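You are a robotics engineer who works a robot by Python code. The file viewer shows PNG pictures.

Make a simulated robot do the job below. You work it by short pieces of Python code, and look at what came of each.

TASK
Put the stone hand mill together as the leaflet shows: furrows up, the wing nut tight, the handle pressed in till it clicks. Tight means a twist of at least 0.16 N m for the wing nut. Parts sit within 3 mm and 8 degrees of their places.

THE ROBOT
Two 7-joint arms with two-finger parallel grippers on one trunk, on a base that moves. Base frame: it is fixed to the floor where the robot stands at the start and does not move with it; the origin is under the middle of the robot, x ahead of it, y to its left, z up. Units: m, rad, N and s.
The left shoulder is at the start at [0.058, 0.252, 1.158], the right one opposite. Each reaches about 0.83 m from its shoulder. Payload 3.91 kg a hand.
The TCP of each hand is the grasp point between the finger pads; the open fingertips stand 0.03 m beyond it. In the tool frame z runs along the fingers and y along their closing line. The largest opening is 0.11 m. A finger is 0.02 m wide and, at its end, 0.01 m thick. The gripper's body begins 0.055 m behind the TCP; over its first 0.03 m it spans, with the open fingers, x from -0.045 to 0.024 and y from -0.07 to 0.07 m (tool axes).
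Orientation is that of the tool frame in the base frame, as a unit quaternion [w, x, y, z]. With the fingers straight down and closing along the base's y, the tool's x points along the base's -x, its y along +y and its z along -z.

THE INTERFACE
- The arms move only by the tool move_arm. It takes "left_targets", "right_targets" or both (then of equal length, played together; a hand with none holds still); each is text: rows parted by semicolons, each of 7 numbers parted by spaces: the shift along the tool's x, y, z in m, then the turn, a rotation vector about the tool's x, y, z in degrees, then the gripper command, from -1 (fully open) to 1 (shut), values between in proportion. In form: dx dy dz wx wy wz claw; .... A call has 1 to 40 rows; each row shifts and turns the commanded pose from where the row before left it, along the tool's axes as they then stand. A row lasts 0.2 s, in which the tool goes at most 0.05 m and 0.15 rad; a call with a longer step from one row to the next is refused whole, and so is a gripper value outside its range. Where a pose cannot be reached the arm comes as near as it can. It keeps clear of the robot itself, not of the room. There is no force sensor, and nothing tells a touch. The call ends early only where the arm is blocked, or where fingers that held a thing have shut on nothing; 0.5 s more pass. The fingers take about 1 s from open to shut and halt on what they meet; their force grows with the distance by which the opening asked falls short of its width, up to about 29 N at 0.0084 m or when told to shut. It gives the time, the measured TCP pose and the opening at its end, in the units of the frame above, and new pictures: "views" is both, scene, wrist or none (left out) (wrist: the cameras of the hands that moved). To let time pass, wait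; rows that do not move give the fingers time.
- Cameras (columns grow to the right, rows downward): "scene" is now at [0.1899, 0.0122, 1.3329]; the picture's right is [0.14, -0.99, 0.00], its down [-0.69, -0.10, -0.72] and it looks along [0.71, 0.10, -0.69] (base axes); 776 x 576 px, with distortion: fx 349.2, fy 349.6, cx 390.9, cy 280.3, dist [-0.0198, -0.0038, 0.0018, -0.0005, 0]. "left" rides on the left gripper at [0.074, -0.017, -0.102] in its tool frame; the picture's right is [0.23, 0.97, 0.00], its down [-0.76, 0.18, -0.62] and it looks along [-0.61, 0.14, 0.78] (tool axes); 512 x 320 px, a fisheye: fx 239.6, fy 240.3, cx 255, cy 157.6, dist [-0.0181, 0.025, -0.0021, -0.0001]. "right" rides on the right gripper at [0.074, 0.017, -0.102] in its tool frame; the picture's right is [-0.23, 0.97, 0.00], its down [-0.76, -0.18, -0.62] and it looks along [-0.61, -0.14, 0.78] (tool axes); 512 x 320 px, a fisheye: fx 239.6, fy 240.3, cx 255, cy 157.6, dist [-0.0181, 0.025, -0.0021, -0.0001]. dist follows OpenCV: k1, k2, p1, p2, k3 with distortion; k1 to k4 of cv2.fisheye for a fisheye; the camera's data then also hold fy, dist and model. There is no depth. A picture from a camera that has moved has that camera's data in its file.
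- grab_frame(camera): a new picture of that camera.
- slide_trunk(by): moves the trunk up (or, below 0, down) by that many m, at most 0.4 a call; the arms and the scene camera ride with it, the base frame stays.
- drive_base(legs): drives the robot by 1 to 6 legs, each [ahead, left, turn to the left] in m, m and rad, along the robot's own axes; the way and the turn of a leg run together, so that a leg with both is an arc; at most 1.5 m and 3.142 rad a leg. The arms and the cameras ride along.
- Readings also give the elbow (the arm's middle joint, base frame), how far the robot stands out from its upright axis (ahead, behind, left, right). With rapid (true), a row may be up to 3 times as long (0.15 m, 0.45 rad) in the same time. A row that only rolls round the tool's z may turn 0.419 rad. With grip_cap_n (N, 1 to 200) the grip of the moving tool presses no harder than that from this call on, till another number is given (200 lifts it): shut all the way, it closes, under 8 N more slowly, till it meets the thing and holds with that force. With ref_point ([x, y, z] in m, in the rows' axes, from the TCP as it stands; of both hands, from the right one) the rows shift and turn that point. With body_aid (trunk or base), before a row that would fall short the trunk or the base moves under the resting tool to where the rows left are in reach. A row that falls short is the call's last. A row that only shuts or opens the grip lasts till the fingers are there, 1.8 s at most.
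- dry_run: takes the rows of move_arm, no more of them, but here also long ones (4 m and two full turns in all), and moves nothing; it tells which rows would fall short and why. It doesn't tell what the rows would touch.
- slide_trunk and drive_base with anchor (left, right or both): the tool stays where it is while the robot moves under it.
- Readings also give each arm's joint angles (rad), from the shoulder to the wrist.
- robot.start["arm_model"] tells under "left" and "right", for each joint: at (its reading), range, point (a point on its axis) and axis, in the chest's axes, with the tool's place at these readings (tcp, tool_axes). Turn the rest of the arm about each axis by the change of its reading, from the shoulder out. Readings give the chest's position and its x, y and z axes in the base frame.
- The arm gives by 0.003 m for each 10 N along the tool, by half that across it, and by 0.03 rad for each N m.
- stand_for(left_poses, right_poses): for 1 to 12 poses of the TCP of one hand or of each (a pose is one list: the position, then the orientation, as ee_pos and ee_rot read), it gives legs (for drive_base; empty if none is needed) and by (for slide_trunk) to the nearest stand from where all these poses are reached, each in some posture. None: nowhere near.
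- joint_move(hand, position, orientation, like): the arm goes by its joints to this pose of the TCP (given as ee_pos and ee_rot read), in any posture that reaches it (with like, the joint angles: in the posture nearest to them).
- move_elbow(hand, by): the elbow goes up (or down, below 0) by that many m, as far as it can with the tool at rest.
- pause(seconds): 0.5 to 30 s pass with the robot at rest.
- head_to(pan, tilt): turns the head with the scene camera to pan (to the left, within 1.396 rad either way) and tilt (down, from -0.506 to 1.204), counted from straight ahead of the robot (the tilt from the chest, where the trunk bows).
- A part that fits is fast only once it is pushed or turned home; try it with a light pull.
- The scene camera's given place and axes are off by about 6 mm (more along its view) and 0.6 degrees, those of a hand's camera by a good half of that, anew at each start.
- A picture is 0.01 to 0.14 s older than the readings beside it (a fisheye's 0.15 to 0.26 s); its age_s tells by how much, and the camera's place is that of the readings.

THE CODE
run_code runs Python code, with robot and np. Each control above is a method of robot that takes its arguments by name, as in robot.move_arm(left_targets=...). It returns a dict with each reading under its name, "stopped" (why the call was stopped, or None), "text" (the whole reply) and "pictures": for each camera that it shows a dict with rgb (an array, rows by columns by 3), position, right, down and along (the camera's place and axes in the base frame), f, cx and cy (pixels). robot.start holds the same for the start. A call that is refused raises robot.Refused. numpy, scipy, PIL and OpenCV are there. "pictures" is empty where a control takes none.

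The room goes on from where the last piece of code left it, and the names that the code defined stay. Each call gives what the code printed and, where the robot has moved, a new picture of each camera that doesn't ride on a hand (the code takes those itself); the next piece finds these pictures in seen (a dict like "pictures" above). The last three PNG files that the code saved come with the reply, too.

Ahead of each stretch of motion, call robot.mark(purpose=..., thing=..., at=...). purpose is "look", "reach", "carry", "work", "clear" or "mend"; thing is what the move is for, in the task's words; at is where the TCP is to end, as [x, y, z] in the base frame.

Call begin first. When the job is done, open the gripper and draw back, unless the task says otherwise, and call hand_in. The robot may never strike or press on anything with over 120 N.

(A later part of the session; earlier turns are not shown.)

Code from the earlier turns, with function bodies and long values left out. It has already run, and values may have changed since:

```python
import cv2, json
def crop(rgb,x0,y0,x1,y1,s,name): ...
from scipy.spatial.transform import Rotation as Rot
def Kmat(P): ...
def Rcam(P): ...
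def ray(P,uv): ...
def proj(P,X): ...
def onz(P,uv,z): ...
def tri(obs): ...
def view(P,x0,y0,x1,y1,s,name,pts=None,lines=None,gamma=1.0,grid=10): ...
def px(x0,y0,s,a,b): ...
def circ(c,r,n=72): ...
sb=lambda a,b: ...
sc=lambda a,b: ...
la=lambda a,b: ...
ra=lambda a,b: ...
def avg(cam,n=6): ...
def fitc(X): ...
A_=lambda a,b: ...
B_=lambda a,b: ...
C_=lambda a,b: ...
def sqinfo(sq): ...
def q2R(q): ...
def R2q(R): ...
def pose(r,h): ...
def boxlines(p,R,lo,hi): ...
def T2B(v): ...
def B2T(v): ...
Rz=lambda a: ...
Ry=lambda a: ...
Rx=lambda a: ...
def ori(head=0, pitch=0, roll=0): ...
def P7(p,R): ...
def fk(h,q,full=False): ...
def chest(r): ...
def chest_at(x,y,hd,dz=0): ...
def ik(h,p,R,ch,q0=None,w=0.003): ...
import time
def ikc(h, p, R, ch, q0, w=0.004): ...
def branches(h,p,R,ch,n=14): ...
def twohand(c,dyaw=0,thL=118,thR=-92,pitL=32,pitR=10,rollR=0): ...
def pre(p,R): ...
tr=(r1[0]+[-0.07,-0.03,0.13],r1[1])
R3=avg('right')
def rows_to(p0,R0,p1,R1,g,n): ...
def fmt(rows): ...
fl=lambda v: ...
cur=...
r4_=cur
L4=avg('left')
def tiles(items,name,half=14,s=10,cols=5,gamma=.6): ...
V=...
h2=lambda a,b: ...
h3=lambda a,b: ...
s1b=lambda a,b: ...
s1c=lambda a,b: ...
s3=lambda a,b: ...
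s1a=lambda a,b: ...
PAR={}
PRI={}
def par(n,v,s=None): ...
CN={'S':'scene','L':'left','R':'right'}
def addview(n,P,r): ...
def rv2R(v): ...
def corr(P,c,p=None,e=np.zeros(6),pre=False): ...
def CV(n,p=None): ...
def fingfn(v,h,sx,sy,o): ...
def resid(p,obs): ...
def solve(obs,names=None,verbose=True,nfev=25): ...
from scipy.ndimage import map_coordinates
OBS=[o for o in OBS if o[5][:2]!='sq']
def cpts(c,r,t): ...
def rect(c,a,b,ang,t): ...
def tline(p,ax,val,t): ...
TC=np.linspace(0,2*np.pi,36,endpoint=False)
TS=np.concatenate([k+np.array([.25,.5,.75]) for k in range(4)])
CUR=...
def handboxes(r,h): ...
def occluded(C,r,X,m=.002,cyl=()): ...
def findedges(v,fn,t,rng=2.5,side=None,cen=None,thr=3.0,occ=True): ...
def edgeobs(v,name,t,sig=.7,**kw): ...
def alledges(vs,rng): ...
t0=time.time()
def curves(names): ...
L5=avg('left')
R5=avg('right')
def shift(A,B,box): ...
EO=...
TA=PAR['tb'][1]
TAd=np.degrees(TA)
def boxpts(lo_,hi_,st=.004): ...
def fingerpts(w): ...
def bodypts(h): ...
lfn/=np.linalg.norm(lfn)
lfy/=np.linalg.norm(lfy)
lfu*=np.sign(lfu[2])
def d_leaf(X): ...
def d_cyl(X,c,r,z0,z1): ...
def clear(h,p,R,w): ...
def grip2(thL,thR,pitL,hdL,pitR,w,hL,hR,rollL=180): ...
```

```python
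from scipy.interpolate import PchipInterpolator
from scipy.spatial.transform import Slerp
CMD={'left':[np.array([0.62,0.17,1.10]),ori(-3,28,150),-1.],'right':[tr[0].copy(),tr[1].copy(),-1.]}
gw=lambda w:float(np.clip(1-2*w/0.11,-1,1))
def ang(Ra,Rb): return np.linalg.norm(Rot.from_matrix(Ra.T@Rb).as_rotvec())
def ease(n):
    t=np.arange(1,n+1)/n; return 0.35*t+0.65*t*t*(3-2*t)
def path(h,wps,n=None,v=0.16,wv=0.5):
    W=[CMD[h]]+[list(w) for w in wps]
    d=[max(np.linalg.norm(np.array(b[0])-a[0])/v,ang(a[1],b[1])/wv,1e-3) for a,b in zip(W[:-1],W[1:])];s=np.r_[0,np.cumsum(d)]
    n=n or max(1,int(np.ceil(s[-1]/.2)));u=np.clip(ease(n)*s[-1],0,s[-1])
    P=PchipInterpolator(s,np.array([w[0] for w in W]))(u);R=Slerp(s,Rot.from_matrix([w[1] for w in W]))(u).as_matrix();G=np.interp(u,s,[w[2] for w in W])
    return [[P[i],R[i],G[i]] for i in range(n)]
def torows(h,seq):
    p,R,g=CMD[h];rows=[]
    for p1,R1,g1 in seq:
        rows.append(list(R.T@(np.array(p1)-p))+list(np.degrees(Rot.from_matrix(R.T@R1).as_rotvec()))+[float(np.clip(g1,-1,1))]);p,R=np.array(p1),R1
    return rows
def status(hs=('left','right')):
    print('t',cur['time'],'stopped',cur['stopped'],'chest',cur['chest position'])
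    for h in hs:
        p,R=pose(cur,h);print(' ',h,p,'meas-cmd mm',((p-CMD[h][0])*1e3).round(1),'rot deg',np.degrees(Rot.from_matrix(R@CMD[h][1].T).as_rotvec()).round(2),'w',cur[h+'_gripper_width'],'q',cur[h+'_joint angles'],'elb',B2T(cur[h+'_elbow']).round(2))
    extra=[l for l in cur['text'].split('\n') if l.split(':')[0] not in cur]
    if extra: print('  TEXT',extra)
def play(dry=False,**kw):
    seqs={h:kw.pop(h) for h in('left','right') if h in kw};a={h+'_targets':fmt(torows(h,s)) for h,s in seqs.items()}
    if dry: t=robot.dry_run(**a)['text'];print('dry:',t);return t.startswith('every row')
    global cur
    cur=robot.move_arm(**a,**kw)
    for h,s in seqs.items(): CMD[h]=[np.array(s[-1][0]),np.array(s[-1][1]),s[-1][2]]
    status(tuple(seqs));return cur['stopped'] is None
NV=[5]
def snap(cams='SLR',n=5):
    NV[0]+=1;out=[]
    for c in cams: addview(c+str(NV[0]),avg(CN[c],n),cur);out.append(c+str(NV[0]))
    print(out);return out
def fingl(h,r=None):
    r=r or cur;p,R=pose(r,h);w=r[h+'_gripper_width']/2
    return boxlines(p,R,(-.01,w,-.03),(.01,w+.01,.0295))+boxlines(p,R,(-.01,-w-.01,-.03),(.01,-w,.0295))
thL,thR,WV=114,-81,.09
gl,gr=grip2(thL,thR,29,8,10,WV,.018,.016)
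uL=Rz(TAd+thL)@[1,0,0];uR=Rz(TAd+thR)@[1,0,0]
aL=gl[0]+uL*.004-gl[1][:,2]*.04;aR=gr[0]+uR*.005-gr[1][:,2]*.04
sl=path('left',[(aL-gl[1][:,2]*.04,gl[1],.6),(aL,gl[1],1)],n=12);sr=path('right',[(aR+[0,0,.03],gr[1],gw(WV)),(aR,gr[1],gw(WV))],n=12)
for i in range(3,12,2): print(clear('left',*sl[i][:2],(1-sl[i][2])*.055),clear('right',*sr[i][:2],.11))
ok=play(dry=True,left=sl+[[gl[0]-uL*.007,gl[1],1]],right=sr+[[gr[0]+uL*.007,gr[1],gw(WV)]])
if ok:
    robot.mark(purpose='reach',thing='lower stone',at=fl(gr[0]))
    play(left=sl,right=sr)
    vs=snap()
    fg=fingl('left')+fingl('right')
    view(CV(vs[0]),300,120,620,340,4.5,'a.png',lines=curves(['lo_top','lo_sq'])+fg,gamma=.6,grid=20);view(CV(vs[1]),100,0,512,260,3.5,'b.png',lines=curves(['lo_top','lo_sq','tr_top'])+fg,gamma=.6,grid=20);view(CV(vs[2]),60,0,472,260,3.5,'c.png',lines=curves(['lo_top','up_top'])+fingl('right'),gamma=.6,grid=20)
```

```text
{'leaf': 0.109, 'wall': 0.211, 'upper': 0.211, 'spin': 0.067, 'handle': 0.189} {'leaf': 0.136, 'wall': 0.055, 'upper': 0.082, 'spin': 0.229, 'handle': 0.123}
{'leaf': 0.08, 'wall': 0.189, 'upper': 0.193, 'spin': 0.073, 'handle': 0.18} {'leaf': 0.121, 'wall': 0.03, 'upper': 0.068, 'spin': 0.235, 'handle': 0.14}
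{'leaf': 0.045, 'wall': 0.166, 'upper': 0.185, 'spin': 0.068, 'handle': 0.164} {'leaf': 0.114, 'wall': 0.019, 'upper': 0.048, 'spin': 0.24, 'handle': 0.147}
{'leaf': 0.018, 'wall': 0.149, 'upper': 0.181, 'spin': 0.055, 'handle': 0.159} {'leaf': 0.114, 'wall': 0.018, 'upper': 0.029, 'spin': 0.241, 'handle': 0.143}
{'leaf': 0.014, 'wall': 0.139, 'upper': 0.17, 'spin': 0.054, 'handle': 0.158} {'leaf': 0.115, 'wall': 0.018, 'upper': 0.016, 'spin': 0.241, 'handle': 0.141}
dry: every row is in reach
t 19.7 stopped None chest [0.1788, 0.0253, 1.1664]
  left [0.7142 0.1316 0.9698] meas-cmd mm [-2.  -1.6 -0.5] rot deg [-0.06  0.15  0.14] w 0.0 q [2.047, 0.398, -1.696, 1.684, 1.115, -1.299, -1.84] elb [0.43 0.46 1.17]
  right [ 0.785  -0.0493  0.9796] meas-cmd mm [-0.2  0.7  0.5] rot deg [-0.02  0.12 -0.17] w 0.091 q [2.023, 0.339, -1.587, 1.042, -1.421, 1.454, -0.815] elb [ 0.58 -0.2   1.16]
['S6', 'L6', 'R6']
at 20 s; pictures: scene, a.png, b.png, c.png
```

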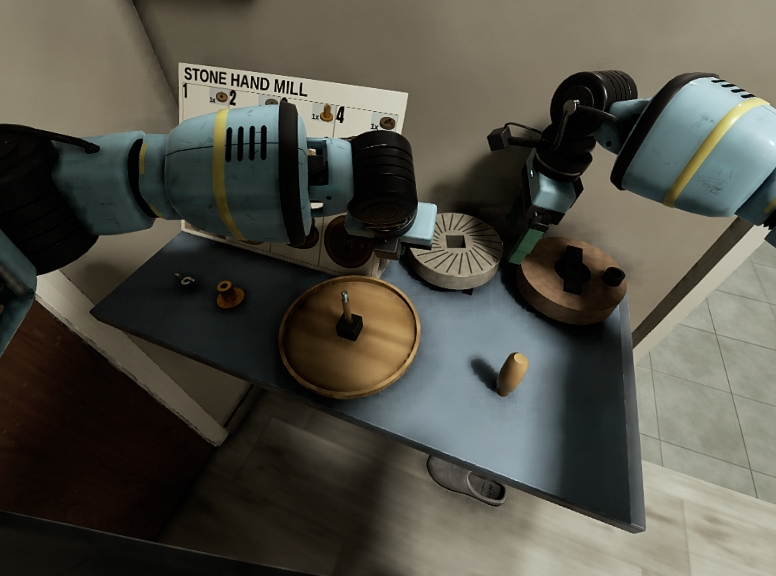

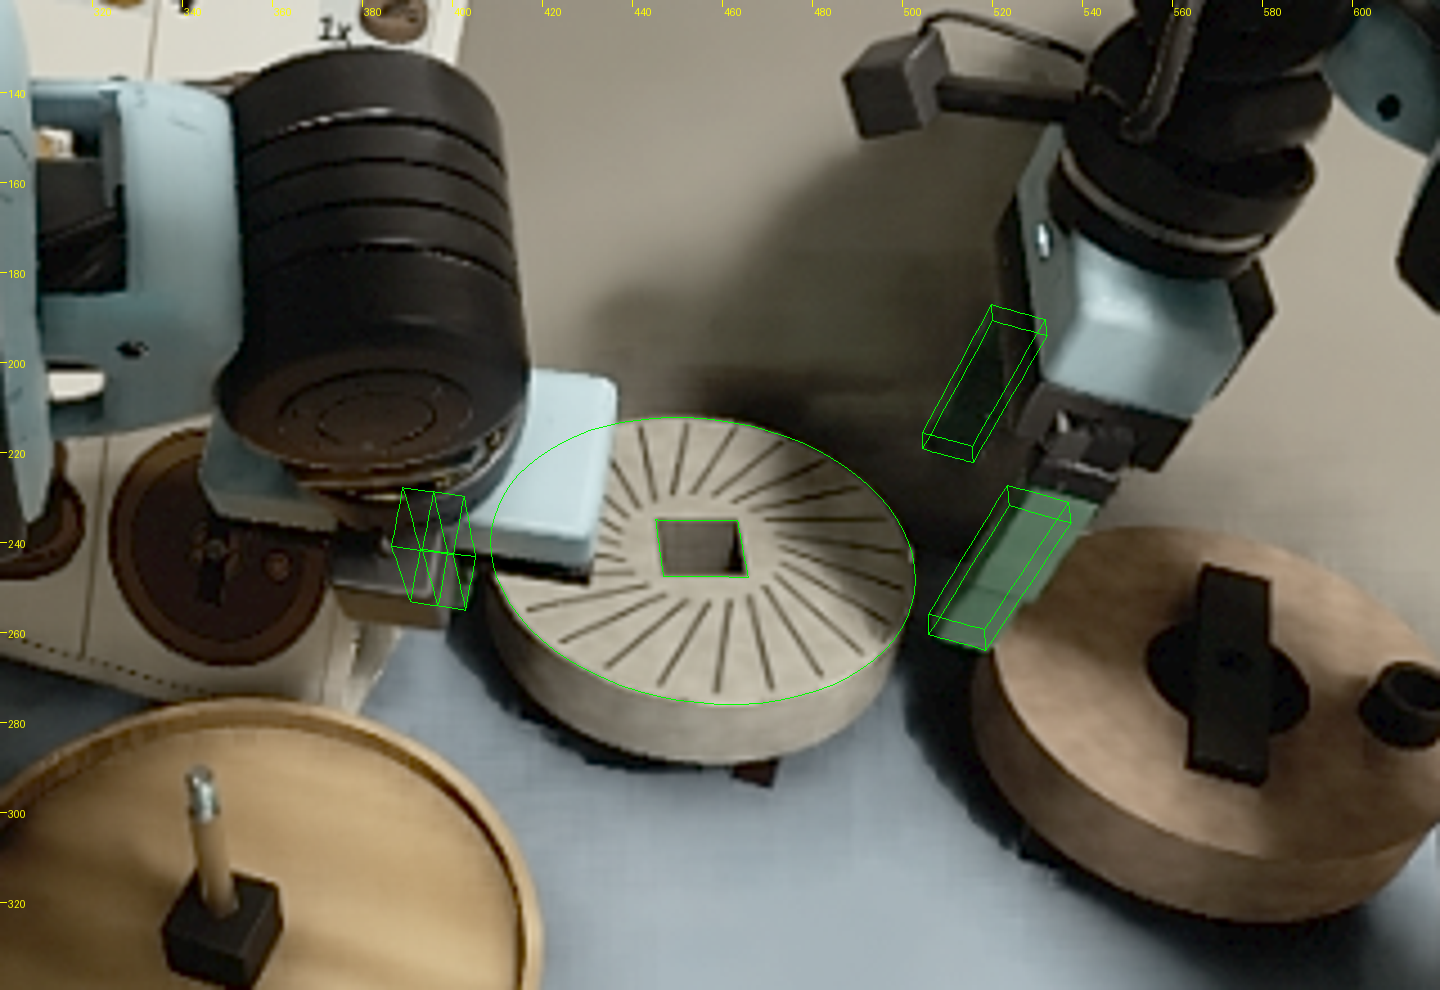

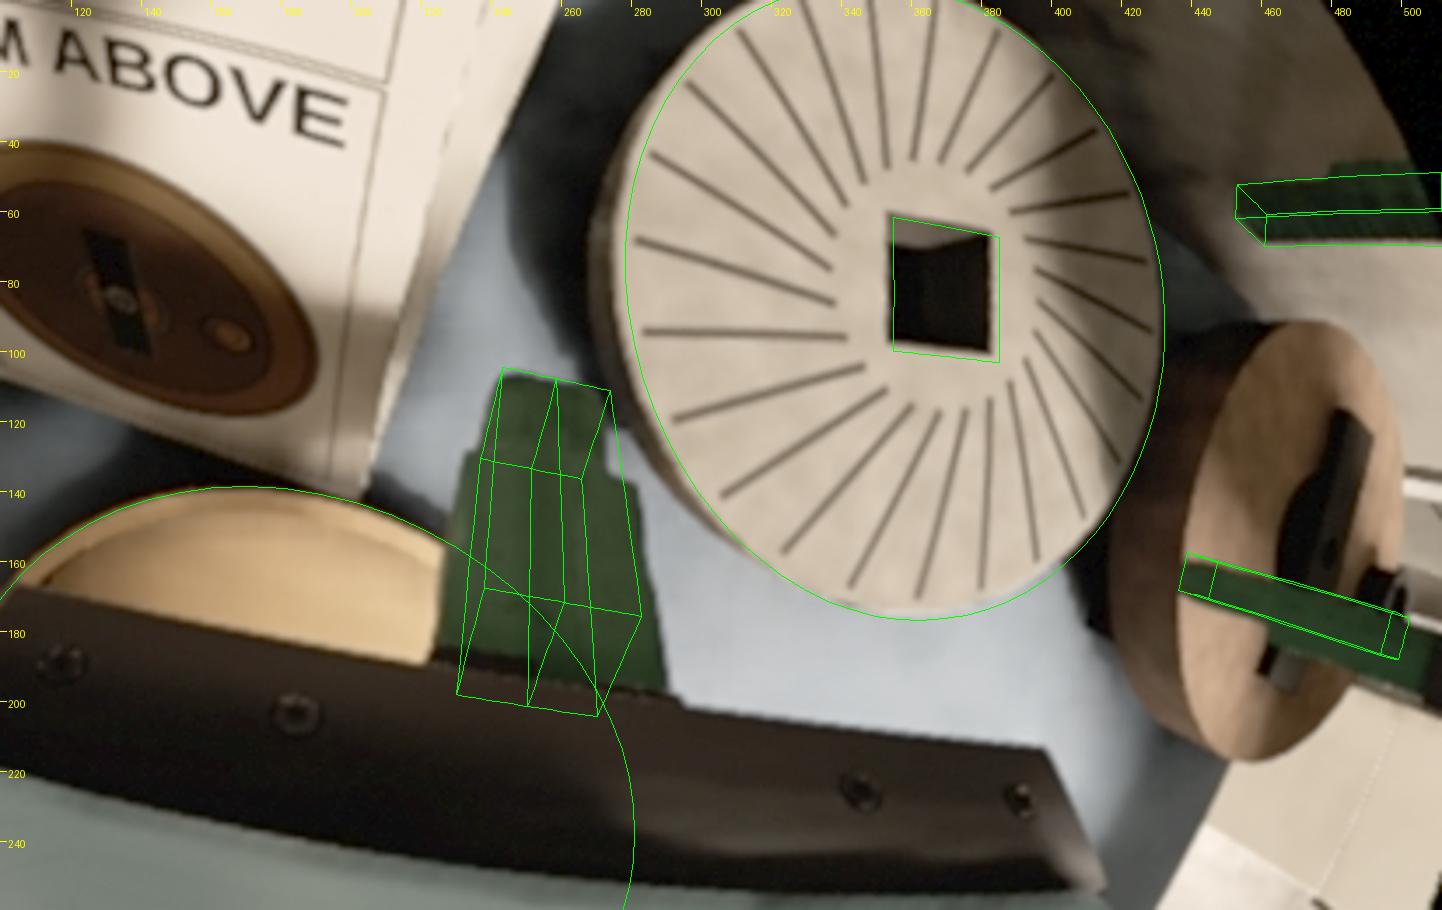

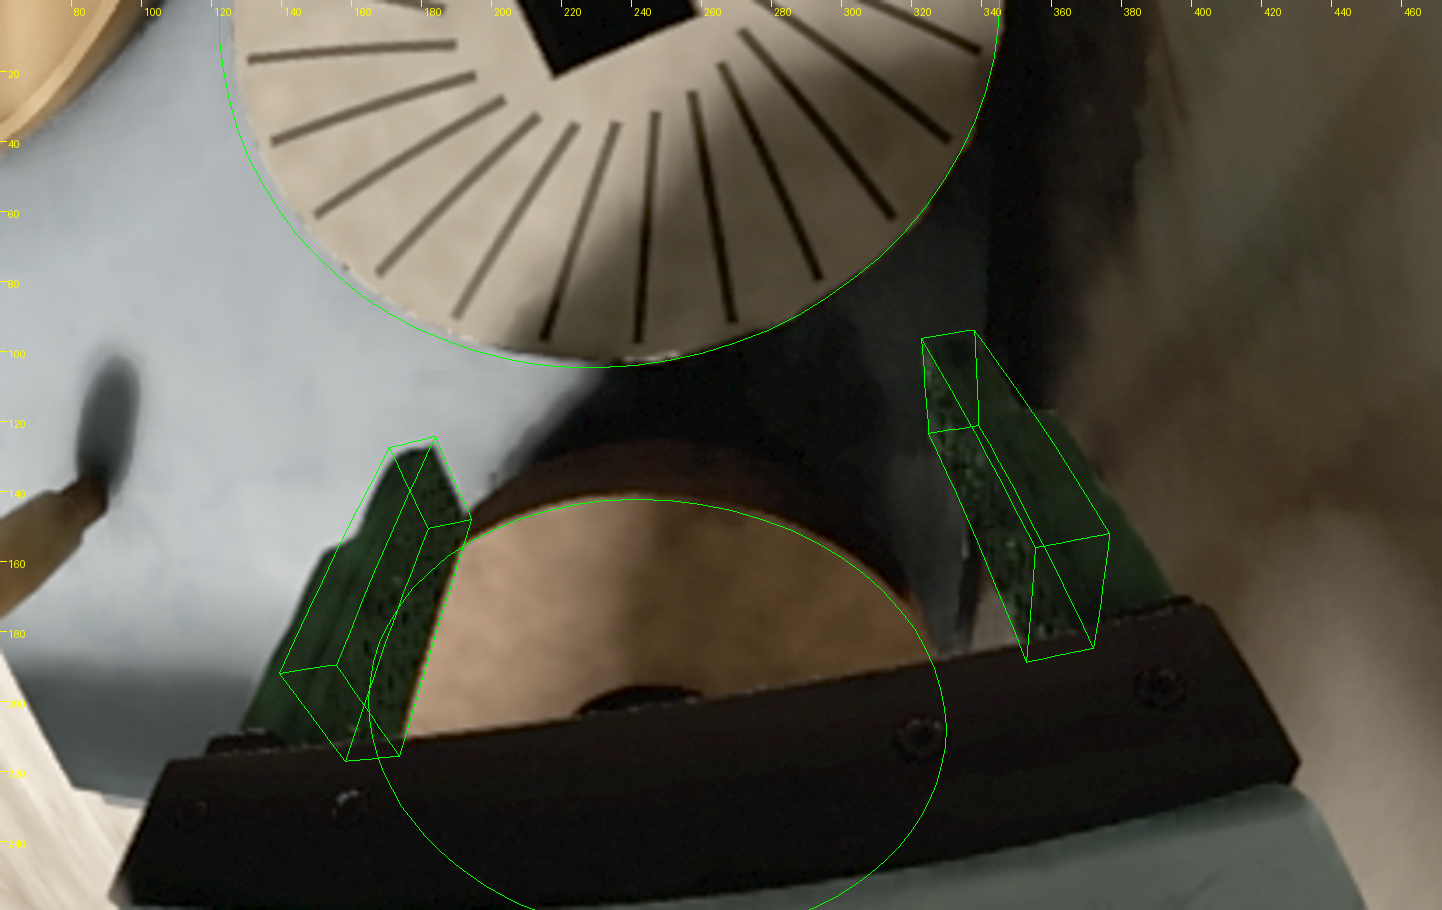

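```python
def vedges(vs,specs,rng,sig=.7):
    return [o for v in vs for name,t,side in specs for o in edgeobs(v,name,t,side=side,rng=rng,sig=sig)]
sp6=[('lo_top',TC,None),('lo_sq',TS,None),('up_top',TC,None)]
OBS.append(('L6',(lambda p:p['leafc'][None]),np.array([px(100,0,3.5,121,299)]),None,.6,'leafc'))
for rng in(4,2):
    E6=vedges(['S6'],sp6,2)+vedges(['L6','R6'],sp6,rng,1.);solve(OBS+EO+E6,verbose=False,nfev=8)
for n in('cam_S','cam_L','cam_R','lo','up','tr','bl','sptop','v_S6','v_L6','v_R6'):print(n,PAR[n])
print(robot.grab_frame(camera='left')['pictures']['left']['position'],V['L6'][0]['position'])
```

```text
cam_S [-0.0052 -0.0072  0.0009  0.0005  0.0009  0.003 ]
cam_L [-0.0006  0.0019 -0.0051 -0.0034  0.0059 -0.0055]
cam_R [-0.0014 -0.0006 -0.004  -0.0005  0.0017 -0.0052]
lo [0.7834 0.0433 0.9275 0.0796 0.0315 0.0315 0.2104]
up [ 0.7565 -0.1443  0.9281  0.0799  0.0337  0.0072  0.0245  0.0995 -0.1419]
tr [0.5959 0.1767 0.894  0.1046]
bl [ 0.0297 -0.1391  0.9123  0.8892]
sptop [0.5952 0.1765 0.9803]
v_S6 [ 0.     -0.      0.      0.      0.0001  0.    ]
v_L6 [ 0.0006  0.0002  0.0001 -0.0007  0.0005  0.0013]
v_R6 [-0.0003  0.0004 -0.0003 -0.0003 -0.0005 -0.0004]
[0.7308 0.149  1.0943] [0.7308 0.149  1.0943]
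at 20 s; pictures: none, as the robot has not moved
```

```python
gl,gr=grip2(thL,thR,29,8,10,WV,.018,.016)
SQ=.006
bL=gl[0]+[.001,.001,0];bR=gr[0]+[0,0,-.0003]
sl=path('left',[(bL+uL*.003,gl[1],1)],n=4)+[[bL-uL*s,gl[1],1] for s in(0,.002,.004,SQ)]
sr=path('right',[(bR+uR*.003,gr[1],gw(WV))],n=4)+[[bR+uL*s,gr[1],gw(WV)] for s in(0,.002,.004,SQ)]
robot.mark(purpose='reach',thing='lower stone',at=fl(gr[0]))
play(left=sl,right=sr)
def show3(vs,names=('lo_top','lo_sq'),sbox=(300,120,620,340)):
    fg=fingl('left')+fingl('right')
    view(CV(vs[0]),*sbox,4.5,'a.png',lines=curves(names)+fingl('right'),gamma=.6,grid=20);view(CV(vs[1]),100,0,512,260,3.5,'b.png',lines=curves(names)+fg,gamma=.6,grid=20);view(CV(vs[2]),60,0,472,260,3.5,'c.png',lines=curves(names)+fingl('right'),gamma=.6,grid=20)
vs=snap();show3(vs)
```

```text
t 21.5 stopped None chest [0.1779, 0.0235, 1.1662]
  left [0.7392 0.1293 0.9347] meas-cmd mm [-0.9  4.3  0.2] rot deg [0.21 0.4  0.44] w 0.0 q [2.004, 0.339, -1.74, 1.55, 1.093, -1.225, -1.874] elb [0.44 0.45 1.15]
  right [ 0.7828 -0.0375  0.9385] meas-cmd mm [-1.1 -5.5 -0. ] rot deg [-0.43  0.08 -0.74] w 0.0913 q [1.963, 0.3, -1.606, 1.012, -1.456, 1.396, -0.801] elb [ 0.58 -0.19  1.14]
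['S7', 'L7', 'R7']
at 22 s; pictures: scene, a.png, b.png, c.png
```

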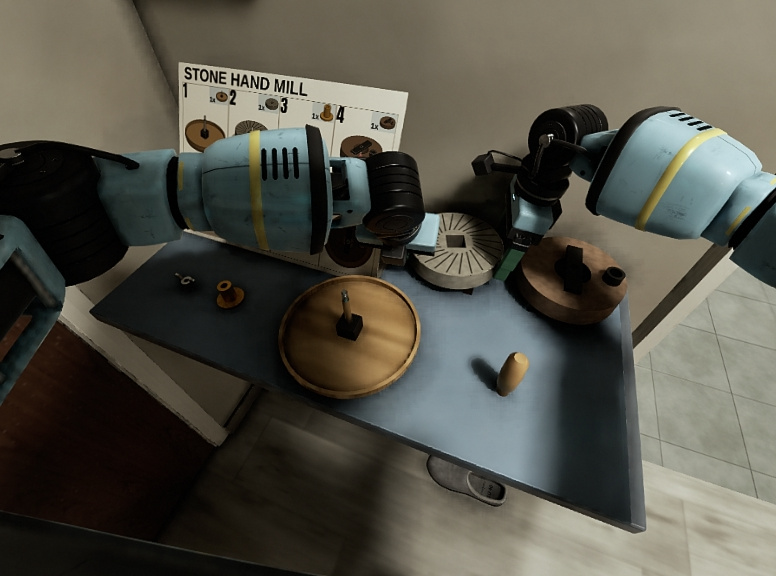

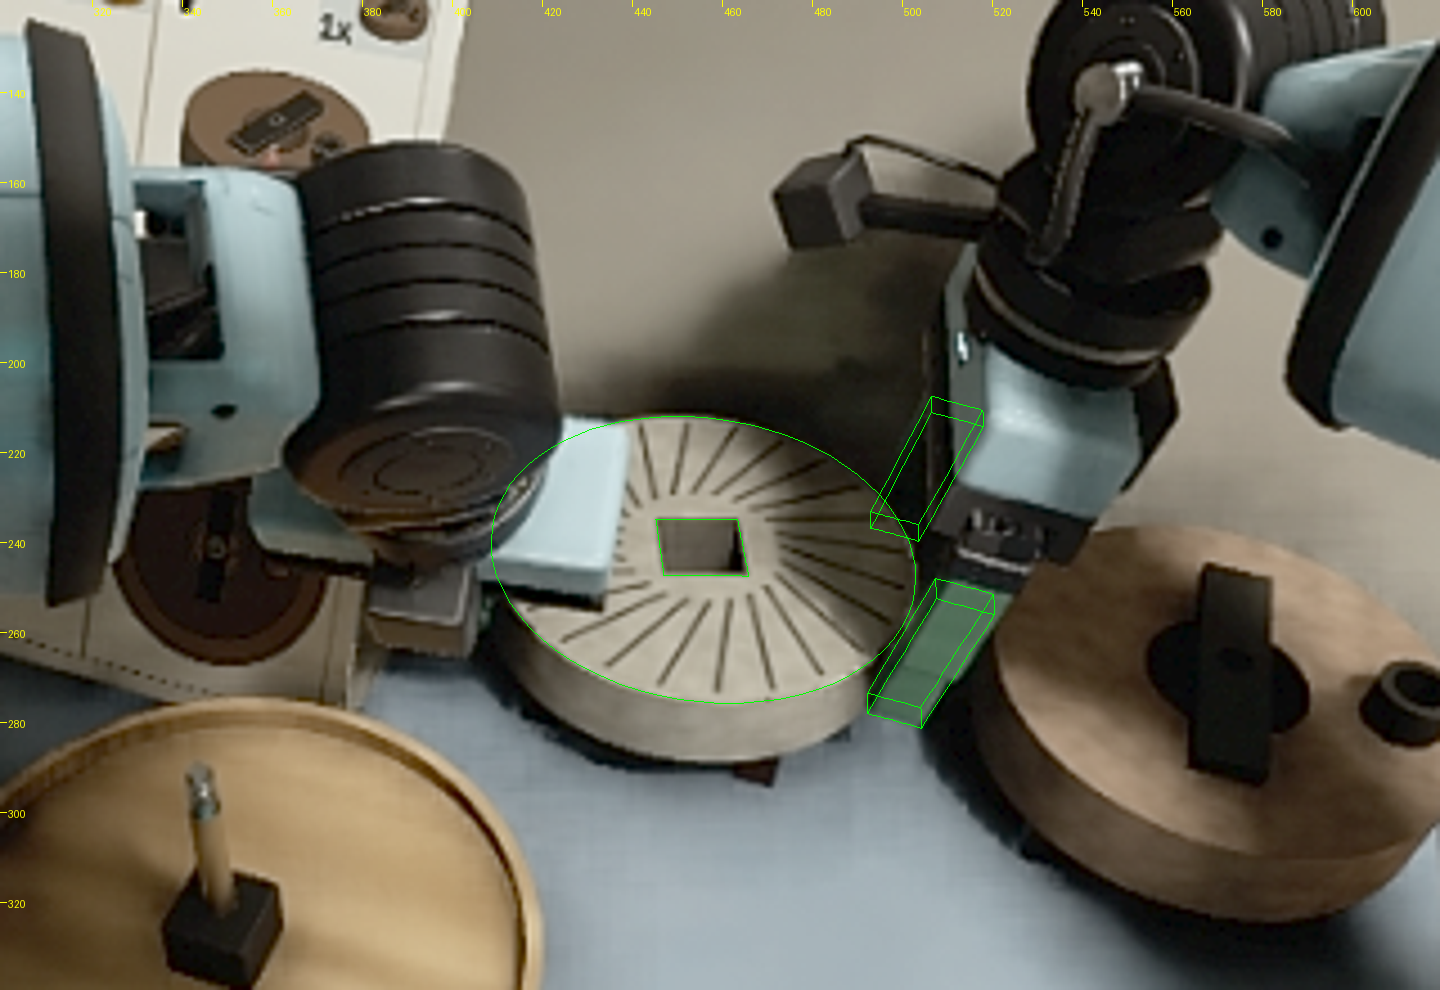

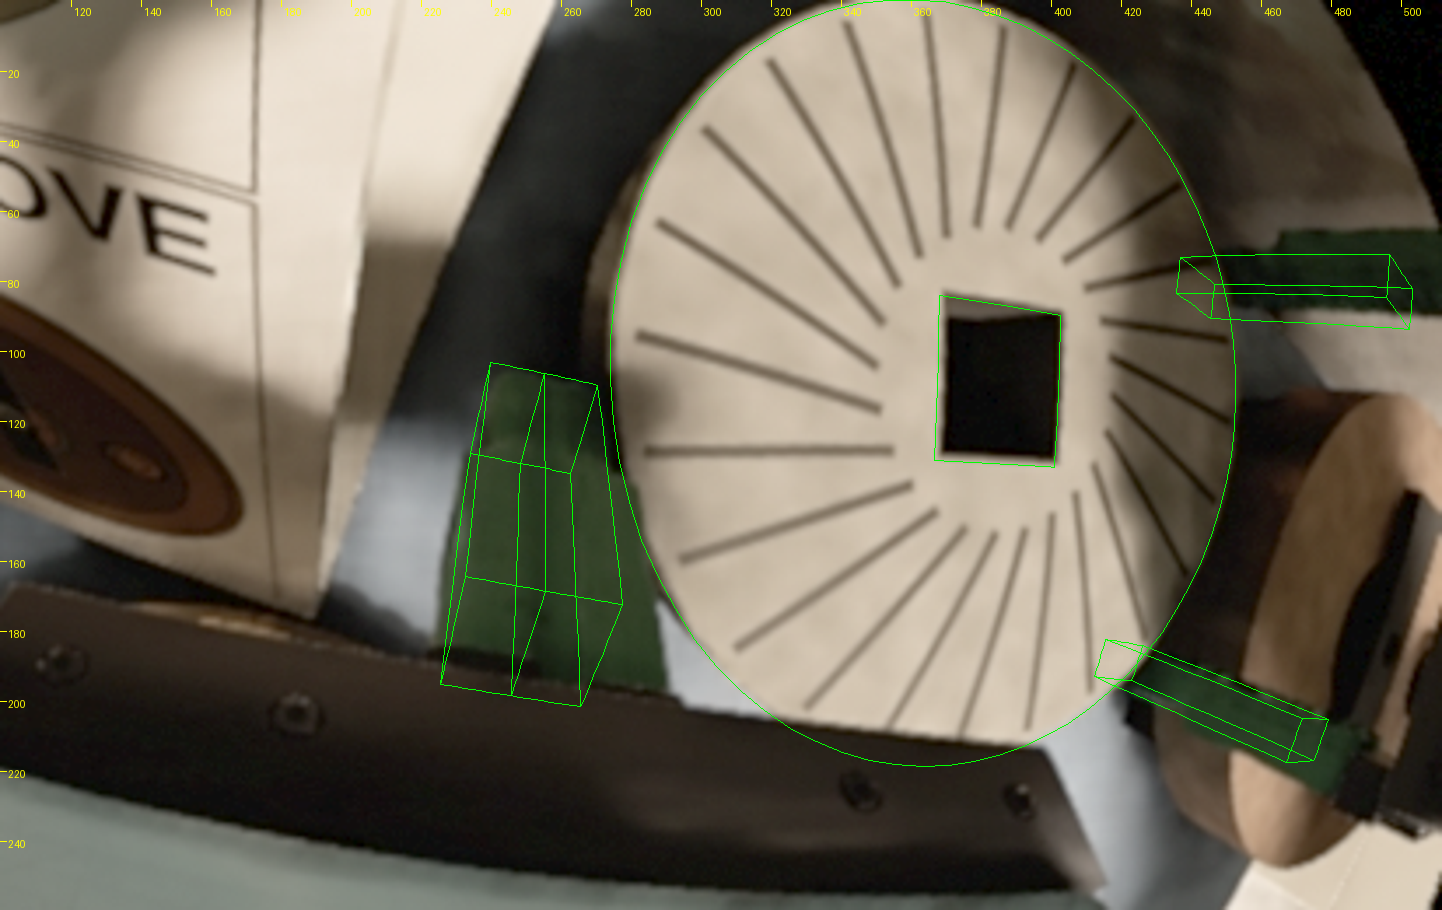

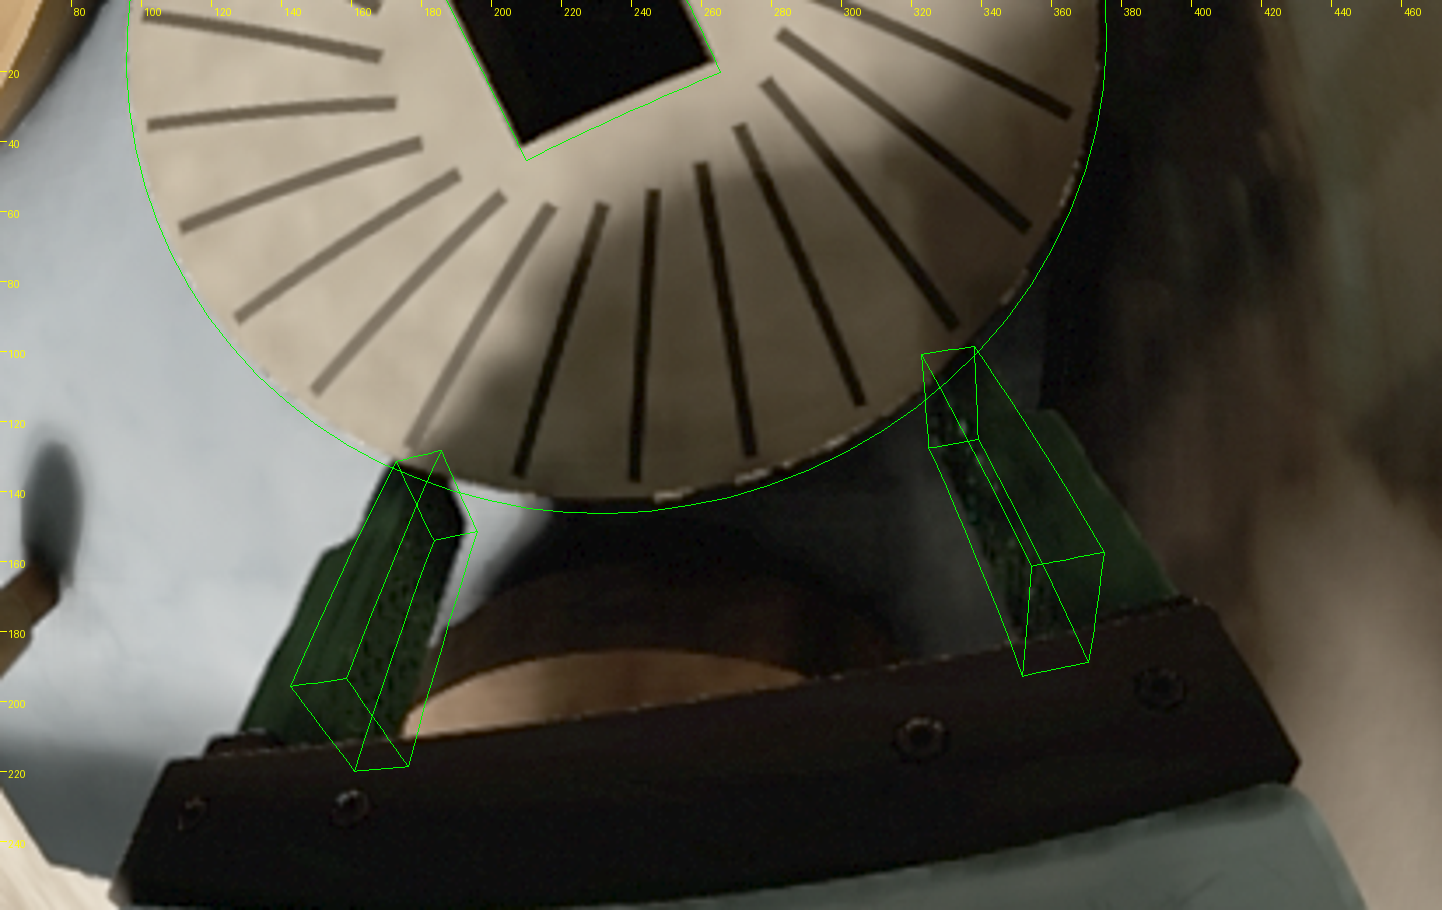

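```python
MNT={}
for v in V:
    if v[0]=='S':continue
    P,r=V[v];p,R=pose(r,CN[v[0]]);t=R.T@(P['position']-p);M=R.T@Rcam(P);print(v,t,np.degrees(Rot.from_matrix(M).as_rotvec()))
for c in 'LR':
    P=robot.grab_frame(camera=CN[c])['pictures'][CN[c]];print(P['position'],V[c+'7'][0]['position'],P['along'],V[c+'7'][0]['along'],shift(V[c+'7'][0],P,(200,0,420,110)))
```

```text
L0 [ 0.0735 -0.0174 -0.1019] [-32.4543 -25.7781  73.8604]
R0 [ 0.0716  0.0177 -0.1036] [-27.3726 -34.6148  98.8362]
L2 [ 0.0746 -0.0185 -0.1013] [-32.3829 -25.7624  73.6695]
R2 [ 0.0731  0.0184 -0.1017] [-27.5677 -34.5935  98.6384]
R3 [ 0.0739  0.0185 -0.1019] [-27.2494 -34.6342  98.7612]
L4 [ 0.0744 -0.0165 -0.1019] [-32.6148 -25.8277  73.7295]
L6 [ 0.0748 -0.0171 -0.101 ] [-32.6482 -25.8514  73.7456]
R6 [ 0.0726  0.0183 -0.1017] [-27.4671 -34.4454  98.7098]
L7 [ 0.0748 -0.0152 -0.1026] [-32.4495 -25.8496  73.8283]
R7 [ 0.0757  0.0187 -0.1018] [-27.3139 -34.4394  98.7506]
[0.7555 0.1443 1.0606] [0.7555 0.1443 1.0606] [-0.1561 -0.1391 -0.9779] [-0.1561 -0.1391 -0.9779] [-0.0021 -0.0019]
[0.8009 0.0205 1.0514] [0.8009 0.0205 1.0514] [-0.136  -0.4688 -0.8728] [-0.136  -0.4688 -0.8728] [-0.0023 -0.0018]
at 22 s; pictures: none, as the robot has not moved
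```

```python
def both(wps,n,c0):
    # rigid motion of both commanded poses: wps = list of (centre, rotvec deg relative to now)
    W=[(np.array(c0),np.zeros(3))]+[(np.array(c),np.array(a,float)) for c,a in wps]
    s=np.r_[0,np.cumsum([max(np.linalg.norm(b[0]-a[0]),1e-4) for a,b in zip(W[:-1],W[1:])])];u=np.clip(ease(n)*s[-1],0,s[-1])
    C=PchipInterpolator(s,np.array([w[0] for w in W]))(u);A=PchipInterpolator(s,np.array([w[1] for w in W]))(u)
    return {h:[[C[i]+rv2R(np.radians(A[i]))@(CMD[h][0]-c0),rv2R(np.radians(A[i]))@CMD[h][1],CMD[h][2]] for i in range(n)] for h in('left','right')}
c_st=PAR['lo'][:3].copy()
robot.mark(purpose='carry',thing='lower stone',at=[0.57,0.10,0.93])
play(**both([(c_st+[0,0,.012],[0,0,0])],4,c_st));c_st=c_st+[0,0,.012]
vs=snap()
# held stone: x y ztop, tilt x, tilt y, angle
par('st',np.r_[c_st-[0,0,.002],0,0,PAR['lo'][6]])
def stx(p,X): return p['st'][:3]+X@rv2R([p['st'][3],p['st'][4],0]).T
CUR['st_top']=lambda p,t:stx(p,cpts([0,0,0],p['lo'][3],t));CUR['st_sq']=lambda p,t:stx(p,rect([0,0,0],p['lo'][5],p['lo'][5],p['st'][5],t));CUR['st_bot']=lambda p,t:stx(p,cpts([0,0,-.0315],p['lo'][3],t))
print('in-hand shift px',shift(V['L7'][0],V[vs[1]][0],(330,50,430,170)),shift(V['R7'][0],V[vs[2]][0],(170,5,310,90)),'scene',shift(V['S7'][0],V[vs[0]][0],(440,225,480,262)))
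show3(vs,('st_top','st_sq'))
```

```text
t 22.9 stopped None chest [0.1796, 0.0238, 1.1672]
  left [0.7398 0.1297 0.9414] meas-cmd mm [-0.3  4.7 -5.1] rot deg [0.57 0.51 0.42] w 0.0 q [2.018, 0.339, -1.733, 1.55, 1.107, -1.241, -1.883] elb [0.44 0.45 1.16]
  right [ 0.7861 -0.0362  0.9488] meas-cmd mm [ 2.2 -4.2 -1.7] rot deg [-0.67 -0.17 -0.68] w 0.0894 q [1.981, 0.297, -1.602, 1.014, -1.454, 1.412, -0.799] elb [ 0.58 -0.19  1.14]
['S8', 'L8', 'R8']
in-hand shift px [-5.3909  1.483 ] [-0.2592  1.0705] scene [-0.4482 -0.1944]
at 23 s; pictures: scene, a.png, b.png, c.png
```

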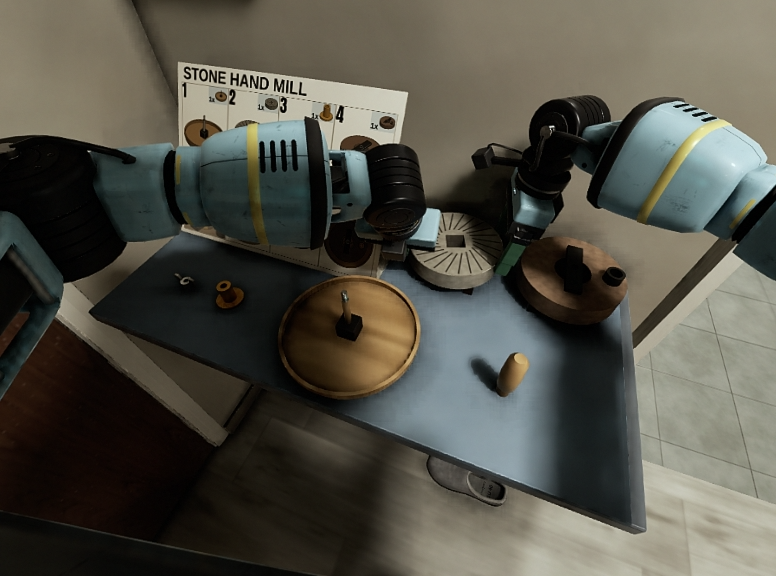

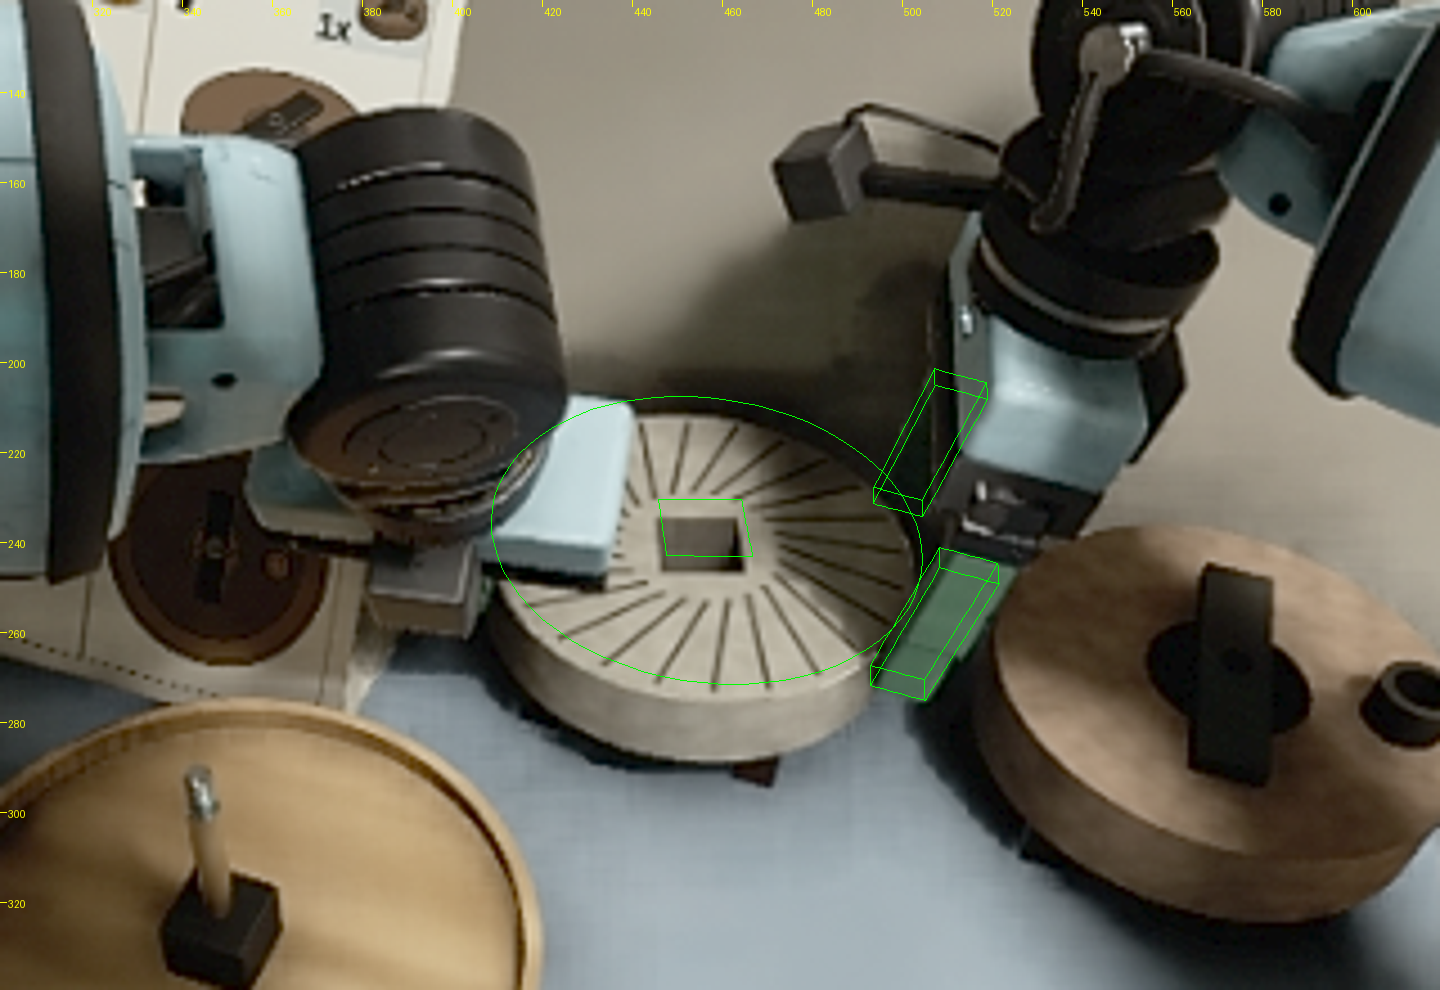

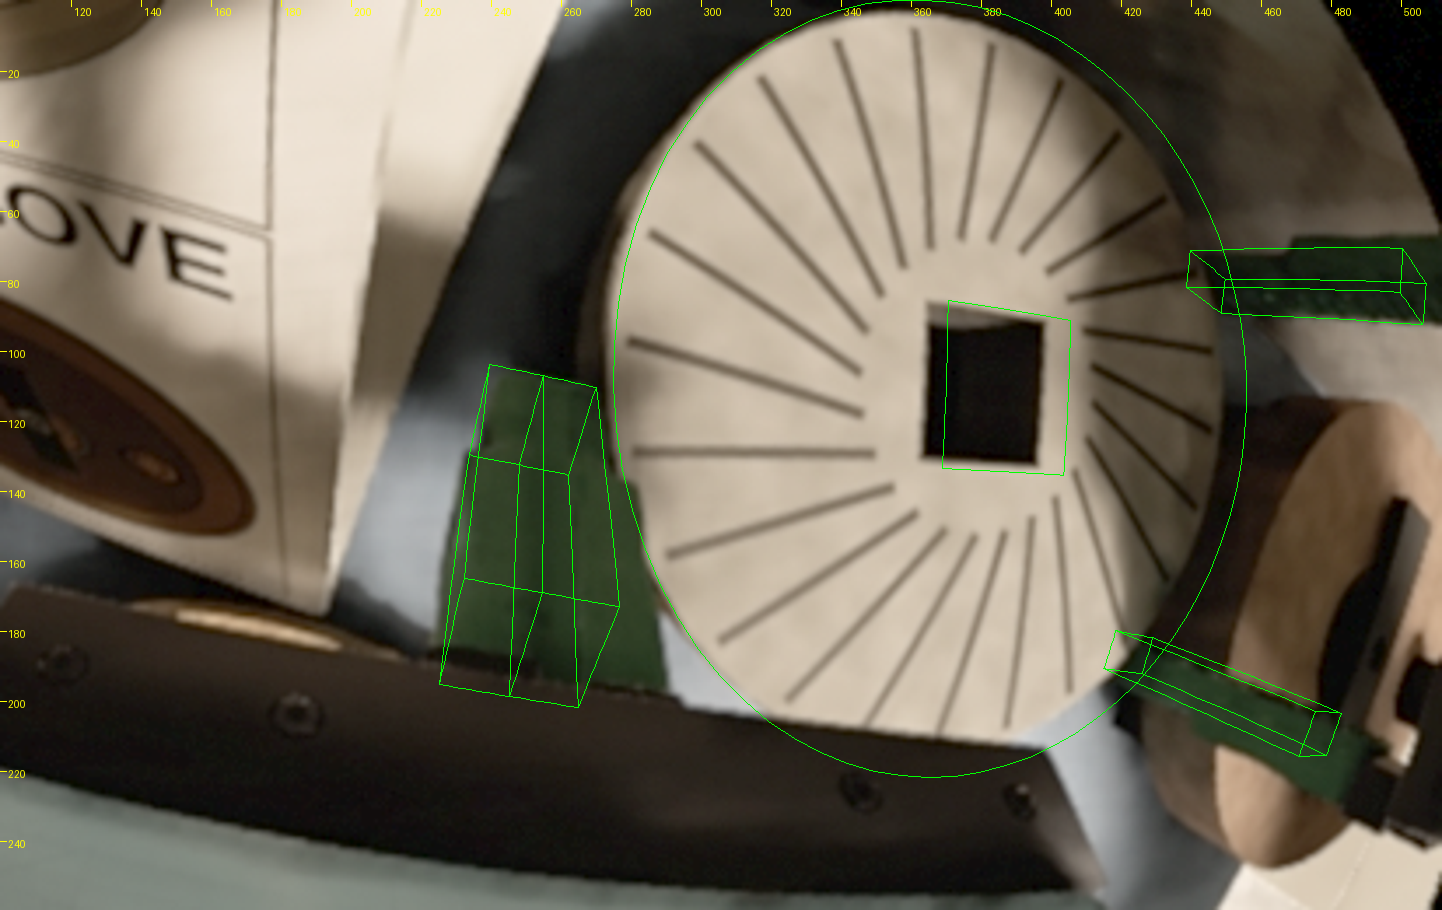

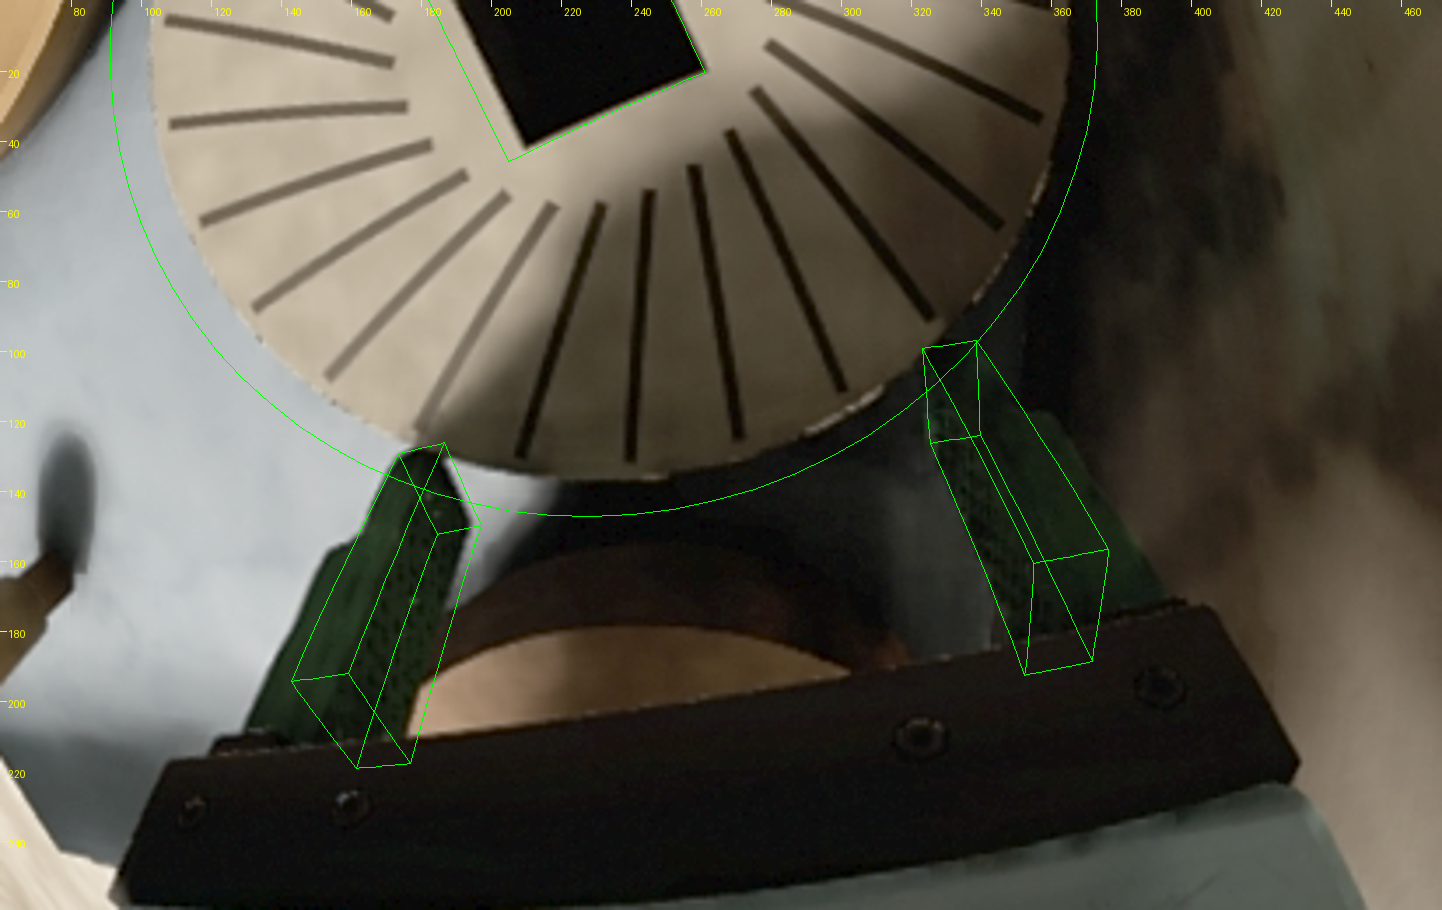

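```python
MNT={'L':(np.array([.074,-.0173,-.1018]),rv2R(np.radians([-32.51,-25.81,73.77]))),'R':(np.array([.074,.0173,-.1018]),rv2R(np.radians([-27.39,-34.55,98.74])))}
def toolof(v,p=None):
    # tool pose implied by the (refined) camera pose of hand view v
    p=p or PAR;C=CV(v,p);d=p['cam_'+v[0]];t,M=MNT[v[0]];Mc=M@rv2R(d[3:]);tc=t+M@d[:3]
    R=Rcam(C)@Mc.T;return C['position']-R@tc,R
for v in('L7','L8','R7','R8'):
    PRI['v_'+v]=(np.zeros(6),np.array([.002]*3+[.003]*3))
    for rng in(5,2): solve(vedges([v],sp6[:2],rng),names=['v_'+v],verbose=False)
    h=CN[v[0]];p,R=toolof(v);cm=CMD[h][0]-([0,0,.012] if v[1]=='7' else np.zeros(3))
    print(v,PAR['v_'+v],p,'dev',((p-cm)*1e3).round(1),np.degrees(Rot.from_matrix(R@CMD[h][1].T).as_rotvec()).round(2))
    for F in fingerpts(V[v][1][h+'_gripper_width']):
        X=p+F@R.T;d=d_cyl(X,PAR['lo'],.08,.896,.9275);i=d.argmin();print('     gap',d[i].round(4),'h',(X[i,2]-.896).round(4))
for h in('left','right'):
    print(h,V['L7'][1][h+'_joint angles'],cur[h+'_joint angles'])
```

```text
L7 [-0.0008  0.0008  0.0005 -0.0008  0.001   0.0002] [0.7385 0.1278 0.9353] dev [-1.6  2.8  0.8] [0.22 0.42 0.39]
     gap -0.002 h 0.0181
     gap 0.0077 h 0.0182
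L8 [-0.0005  0.0004  0.0012 -0.0005  0.0002 -0.    ] [0.7399 0.1279 0.9423] dev [-0.2  2.9 -4.2] [0.61 0.58 0.53]
     gap -0.002 h 0.025
     gap 0.0077 h 0.0251
R7 [ 0.0009  0.0021 -0.0002  0.0001 -0.0009 -0.0007] [ 0.7847 -0.0374  0.9398] dev [ 0.9 -5.4  1.3] [-0.3   0.12 -0.71]
     gap 0.0003 h 0.0163
     gap 0.0001 h 0.0165
R8 [-0.0001  0.0019 -0.0011 -0.0004 -0.0004 -0.0005] [ 0.7864 -0.0371  0.9493] dev [ 2.6 -5.1 -1.3] [-0.69  0.02 -0.5 ]
     gap 0.0004 h 0.0257
     gap -0.0013 h 0.0258
left [2.004, 0.339, -1.74, 1.55, 1.093, -1.225, -1.874] [2.018, 0.339, -1.733, 1.55, 1.107, -1.241, -1.883]
right [1.963, 0.3, -1.606, 1.012, -1.456, 1.396, -0.801] [1.981, 0.297, -1.602, 1.014, -1.454, 1.412, -0.799]
at 23 s; pictures: none, as the robot has not moved
```

```python
SQ=.0105
bL=gl[0]+[.001,.001,-.002]-uL*.002;bR=gr[0]+[0.001,0,-.002]
sl=path('left',[(bL+uL*.001,gl[1],1)],n=3)+[[bL-uL*s,gl[1],1] for s in(.003,.006,.009,SQ)]
sr=path('right',[(bR-uL*.001,gr[1],gw(WV))],n=3)+[[bR+uL*s,gr[1],gw(WV)] for s in(.003,.006,.009,SQ)]
robot.mark(purpose='mend',thing='lower stone',at=fl(gr[0]))
play(left=sl,right=sr)
vs=snap()
def fitview(v,specs,rngs=(5,2)):
    PRI['v_'+v]=(np.zeros(6),np.array([.002]*3+[.003]*3))
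    for rng in rngs: solve(vedges([v],specs,rng),names=['v_'+v],verbose=False)
for v in vs[1:]:
    fitview(v,sp6[:2]);h=CN[v[0]];p,R=toolof(v)
    print(v,PAR['v_'+v],p,'dev',((p-CMD[h][0])*1e3).round(1),np.degrees(Rot.from_matrix(R@CMD[h][1].T).as_rotvec()).round(2))
    for F in fingerpts(V[v][1][h+'_gripper_width']):
        X=p+F@R.T;d=d_cyl(X,PAR['lo'],.08,.896,.9275);i=d.argmin();print('     gap',d[i].round(4),'h',(X[i,2]-.896).round(4))
print('scene',shift(V['S7'][0],V[vs[0]][0],(440,225,480,262)))
```

```text
t 24.7 stopped None chest [0.1779, 0.0241, 1.166]
  left [0.7395 0.1289 0.9335] meas-cmd mm [-2.5 10.1  1. ] rot deg [1.32 0.41 1.2 ] w 0.0 q [1.998, 0.325, -1.74, 1.538, 1.082, -1.246, -1.864] elb [0.44 0.44 1.15]
  right [ 0.7851 -0.0363  0.9386] meas-cmd mm [ 1.5 -8.6  1.8] rot deg [-1.23 -0.54 -1.12] w 0.0901 q [1.963, 0.291, -1.609, 1.007, -1.471, 1.396, -0.791] elb [ 0.58 -0.19  1.14]
['S9', 'L9', 'R9']
L9 [-0.001   0.001  -0.0007 -0.0006  0.0005 -0.    ] [0.7377 0.1265 0.9331] dev [-4.3  7.7  0.6] [1.14 0.37 1.24]
     gap -0.0024 h 0.0158
     gap 0.0073 h 0.016
R9 [-0.0003  0.0025 -0.0006 -0.0004 -0.0019 -0.0016] [ 0.7852 -0.0367  0.9388] dev [ 1.6 -9.   1.9] [-1.34 -0.29 -1.13]
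     gap 0.0004 h 0.0153
     gap -0.0011 h 0.0149
scene [-0.2119 -0.3237]
at 25 s; pictures: scene
```

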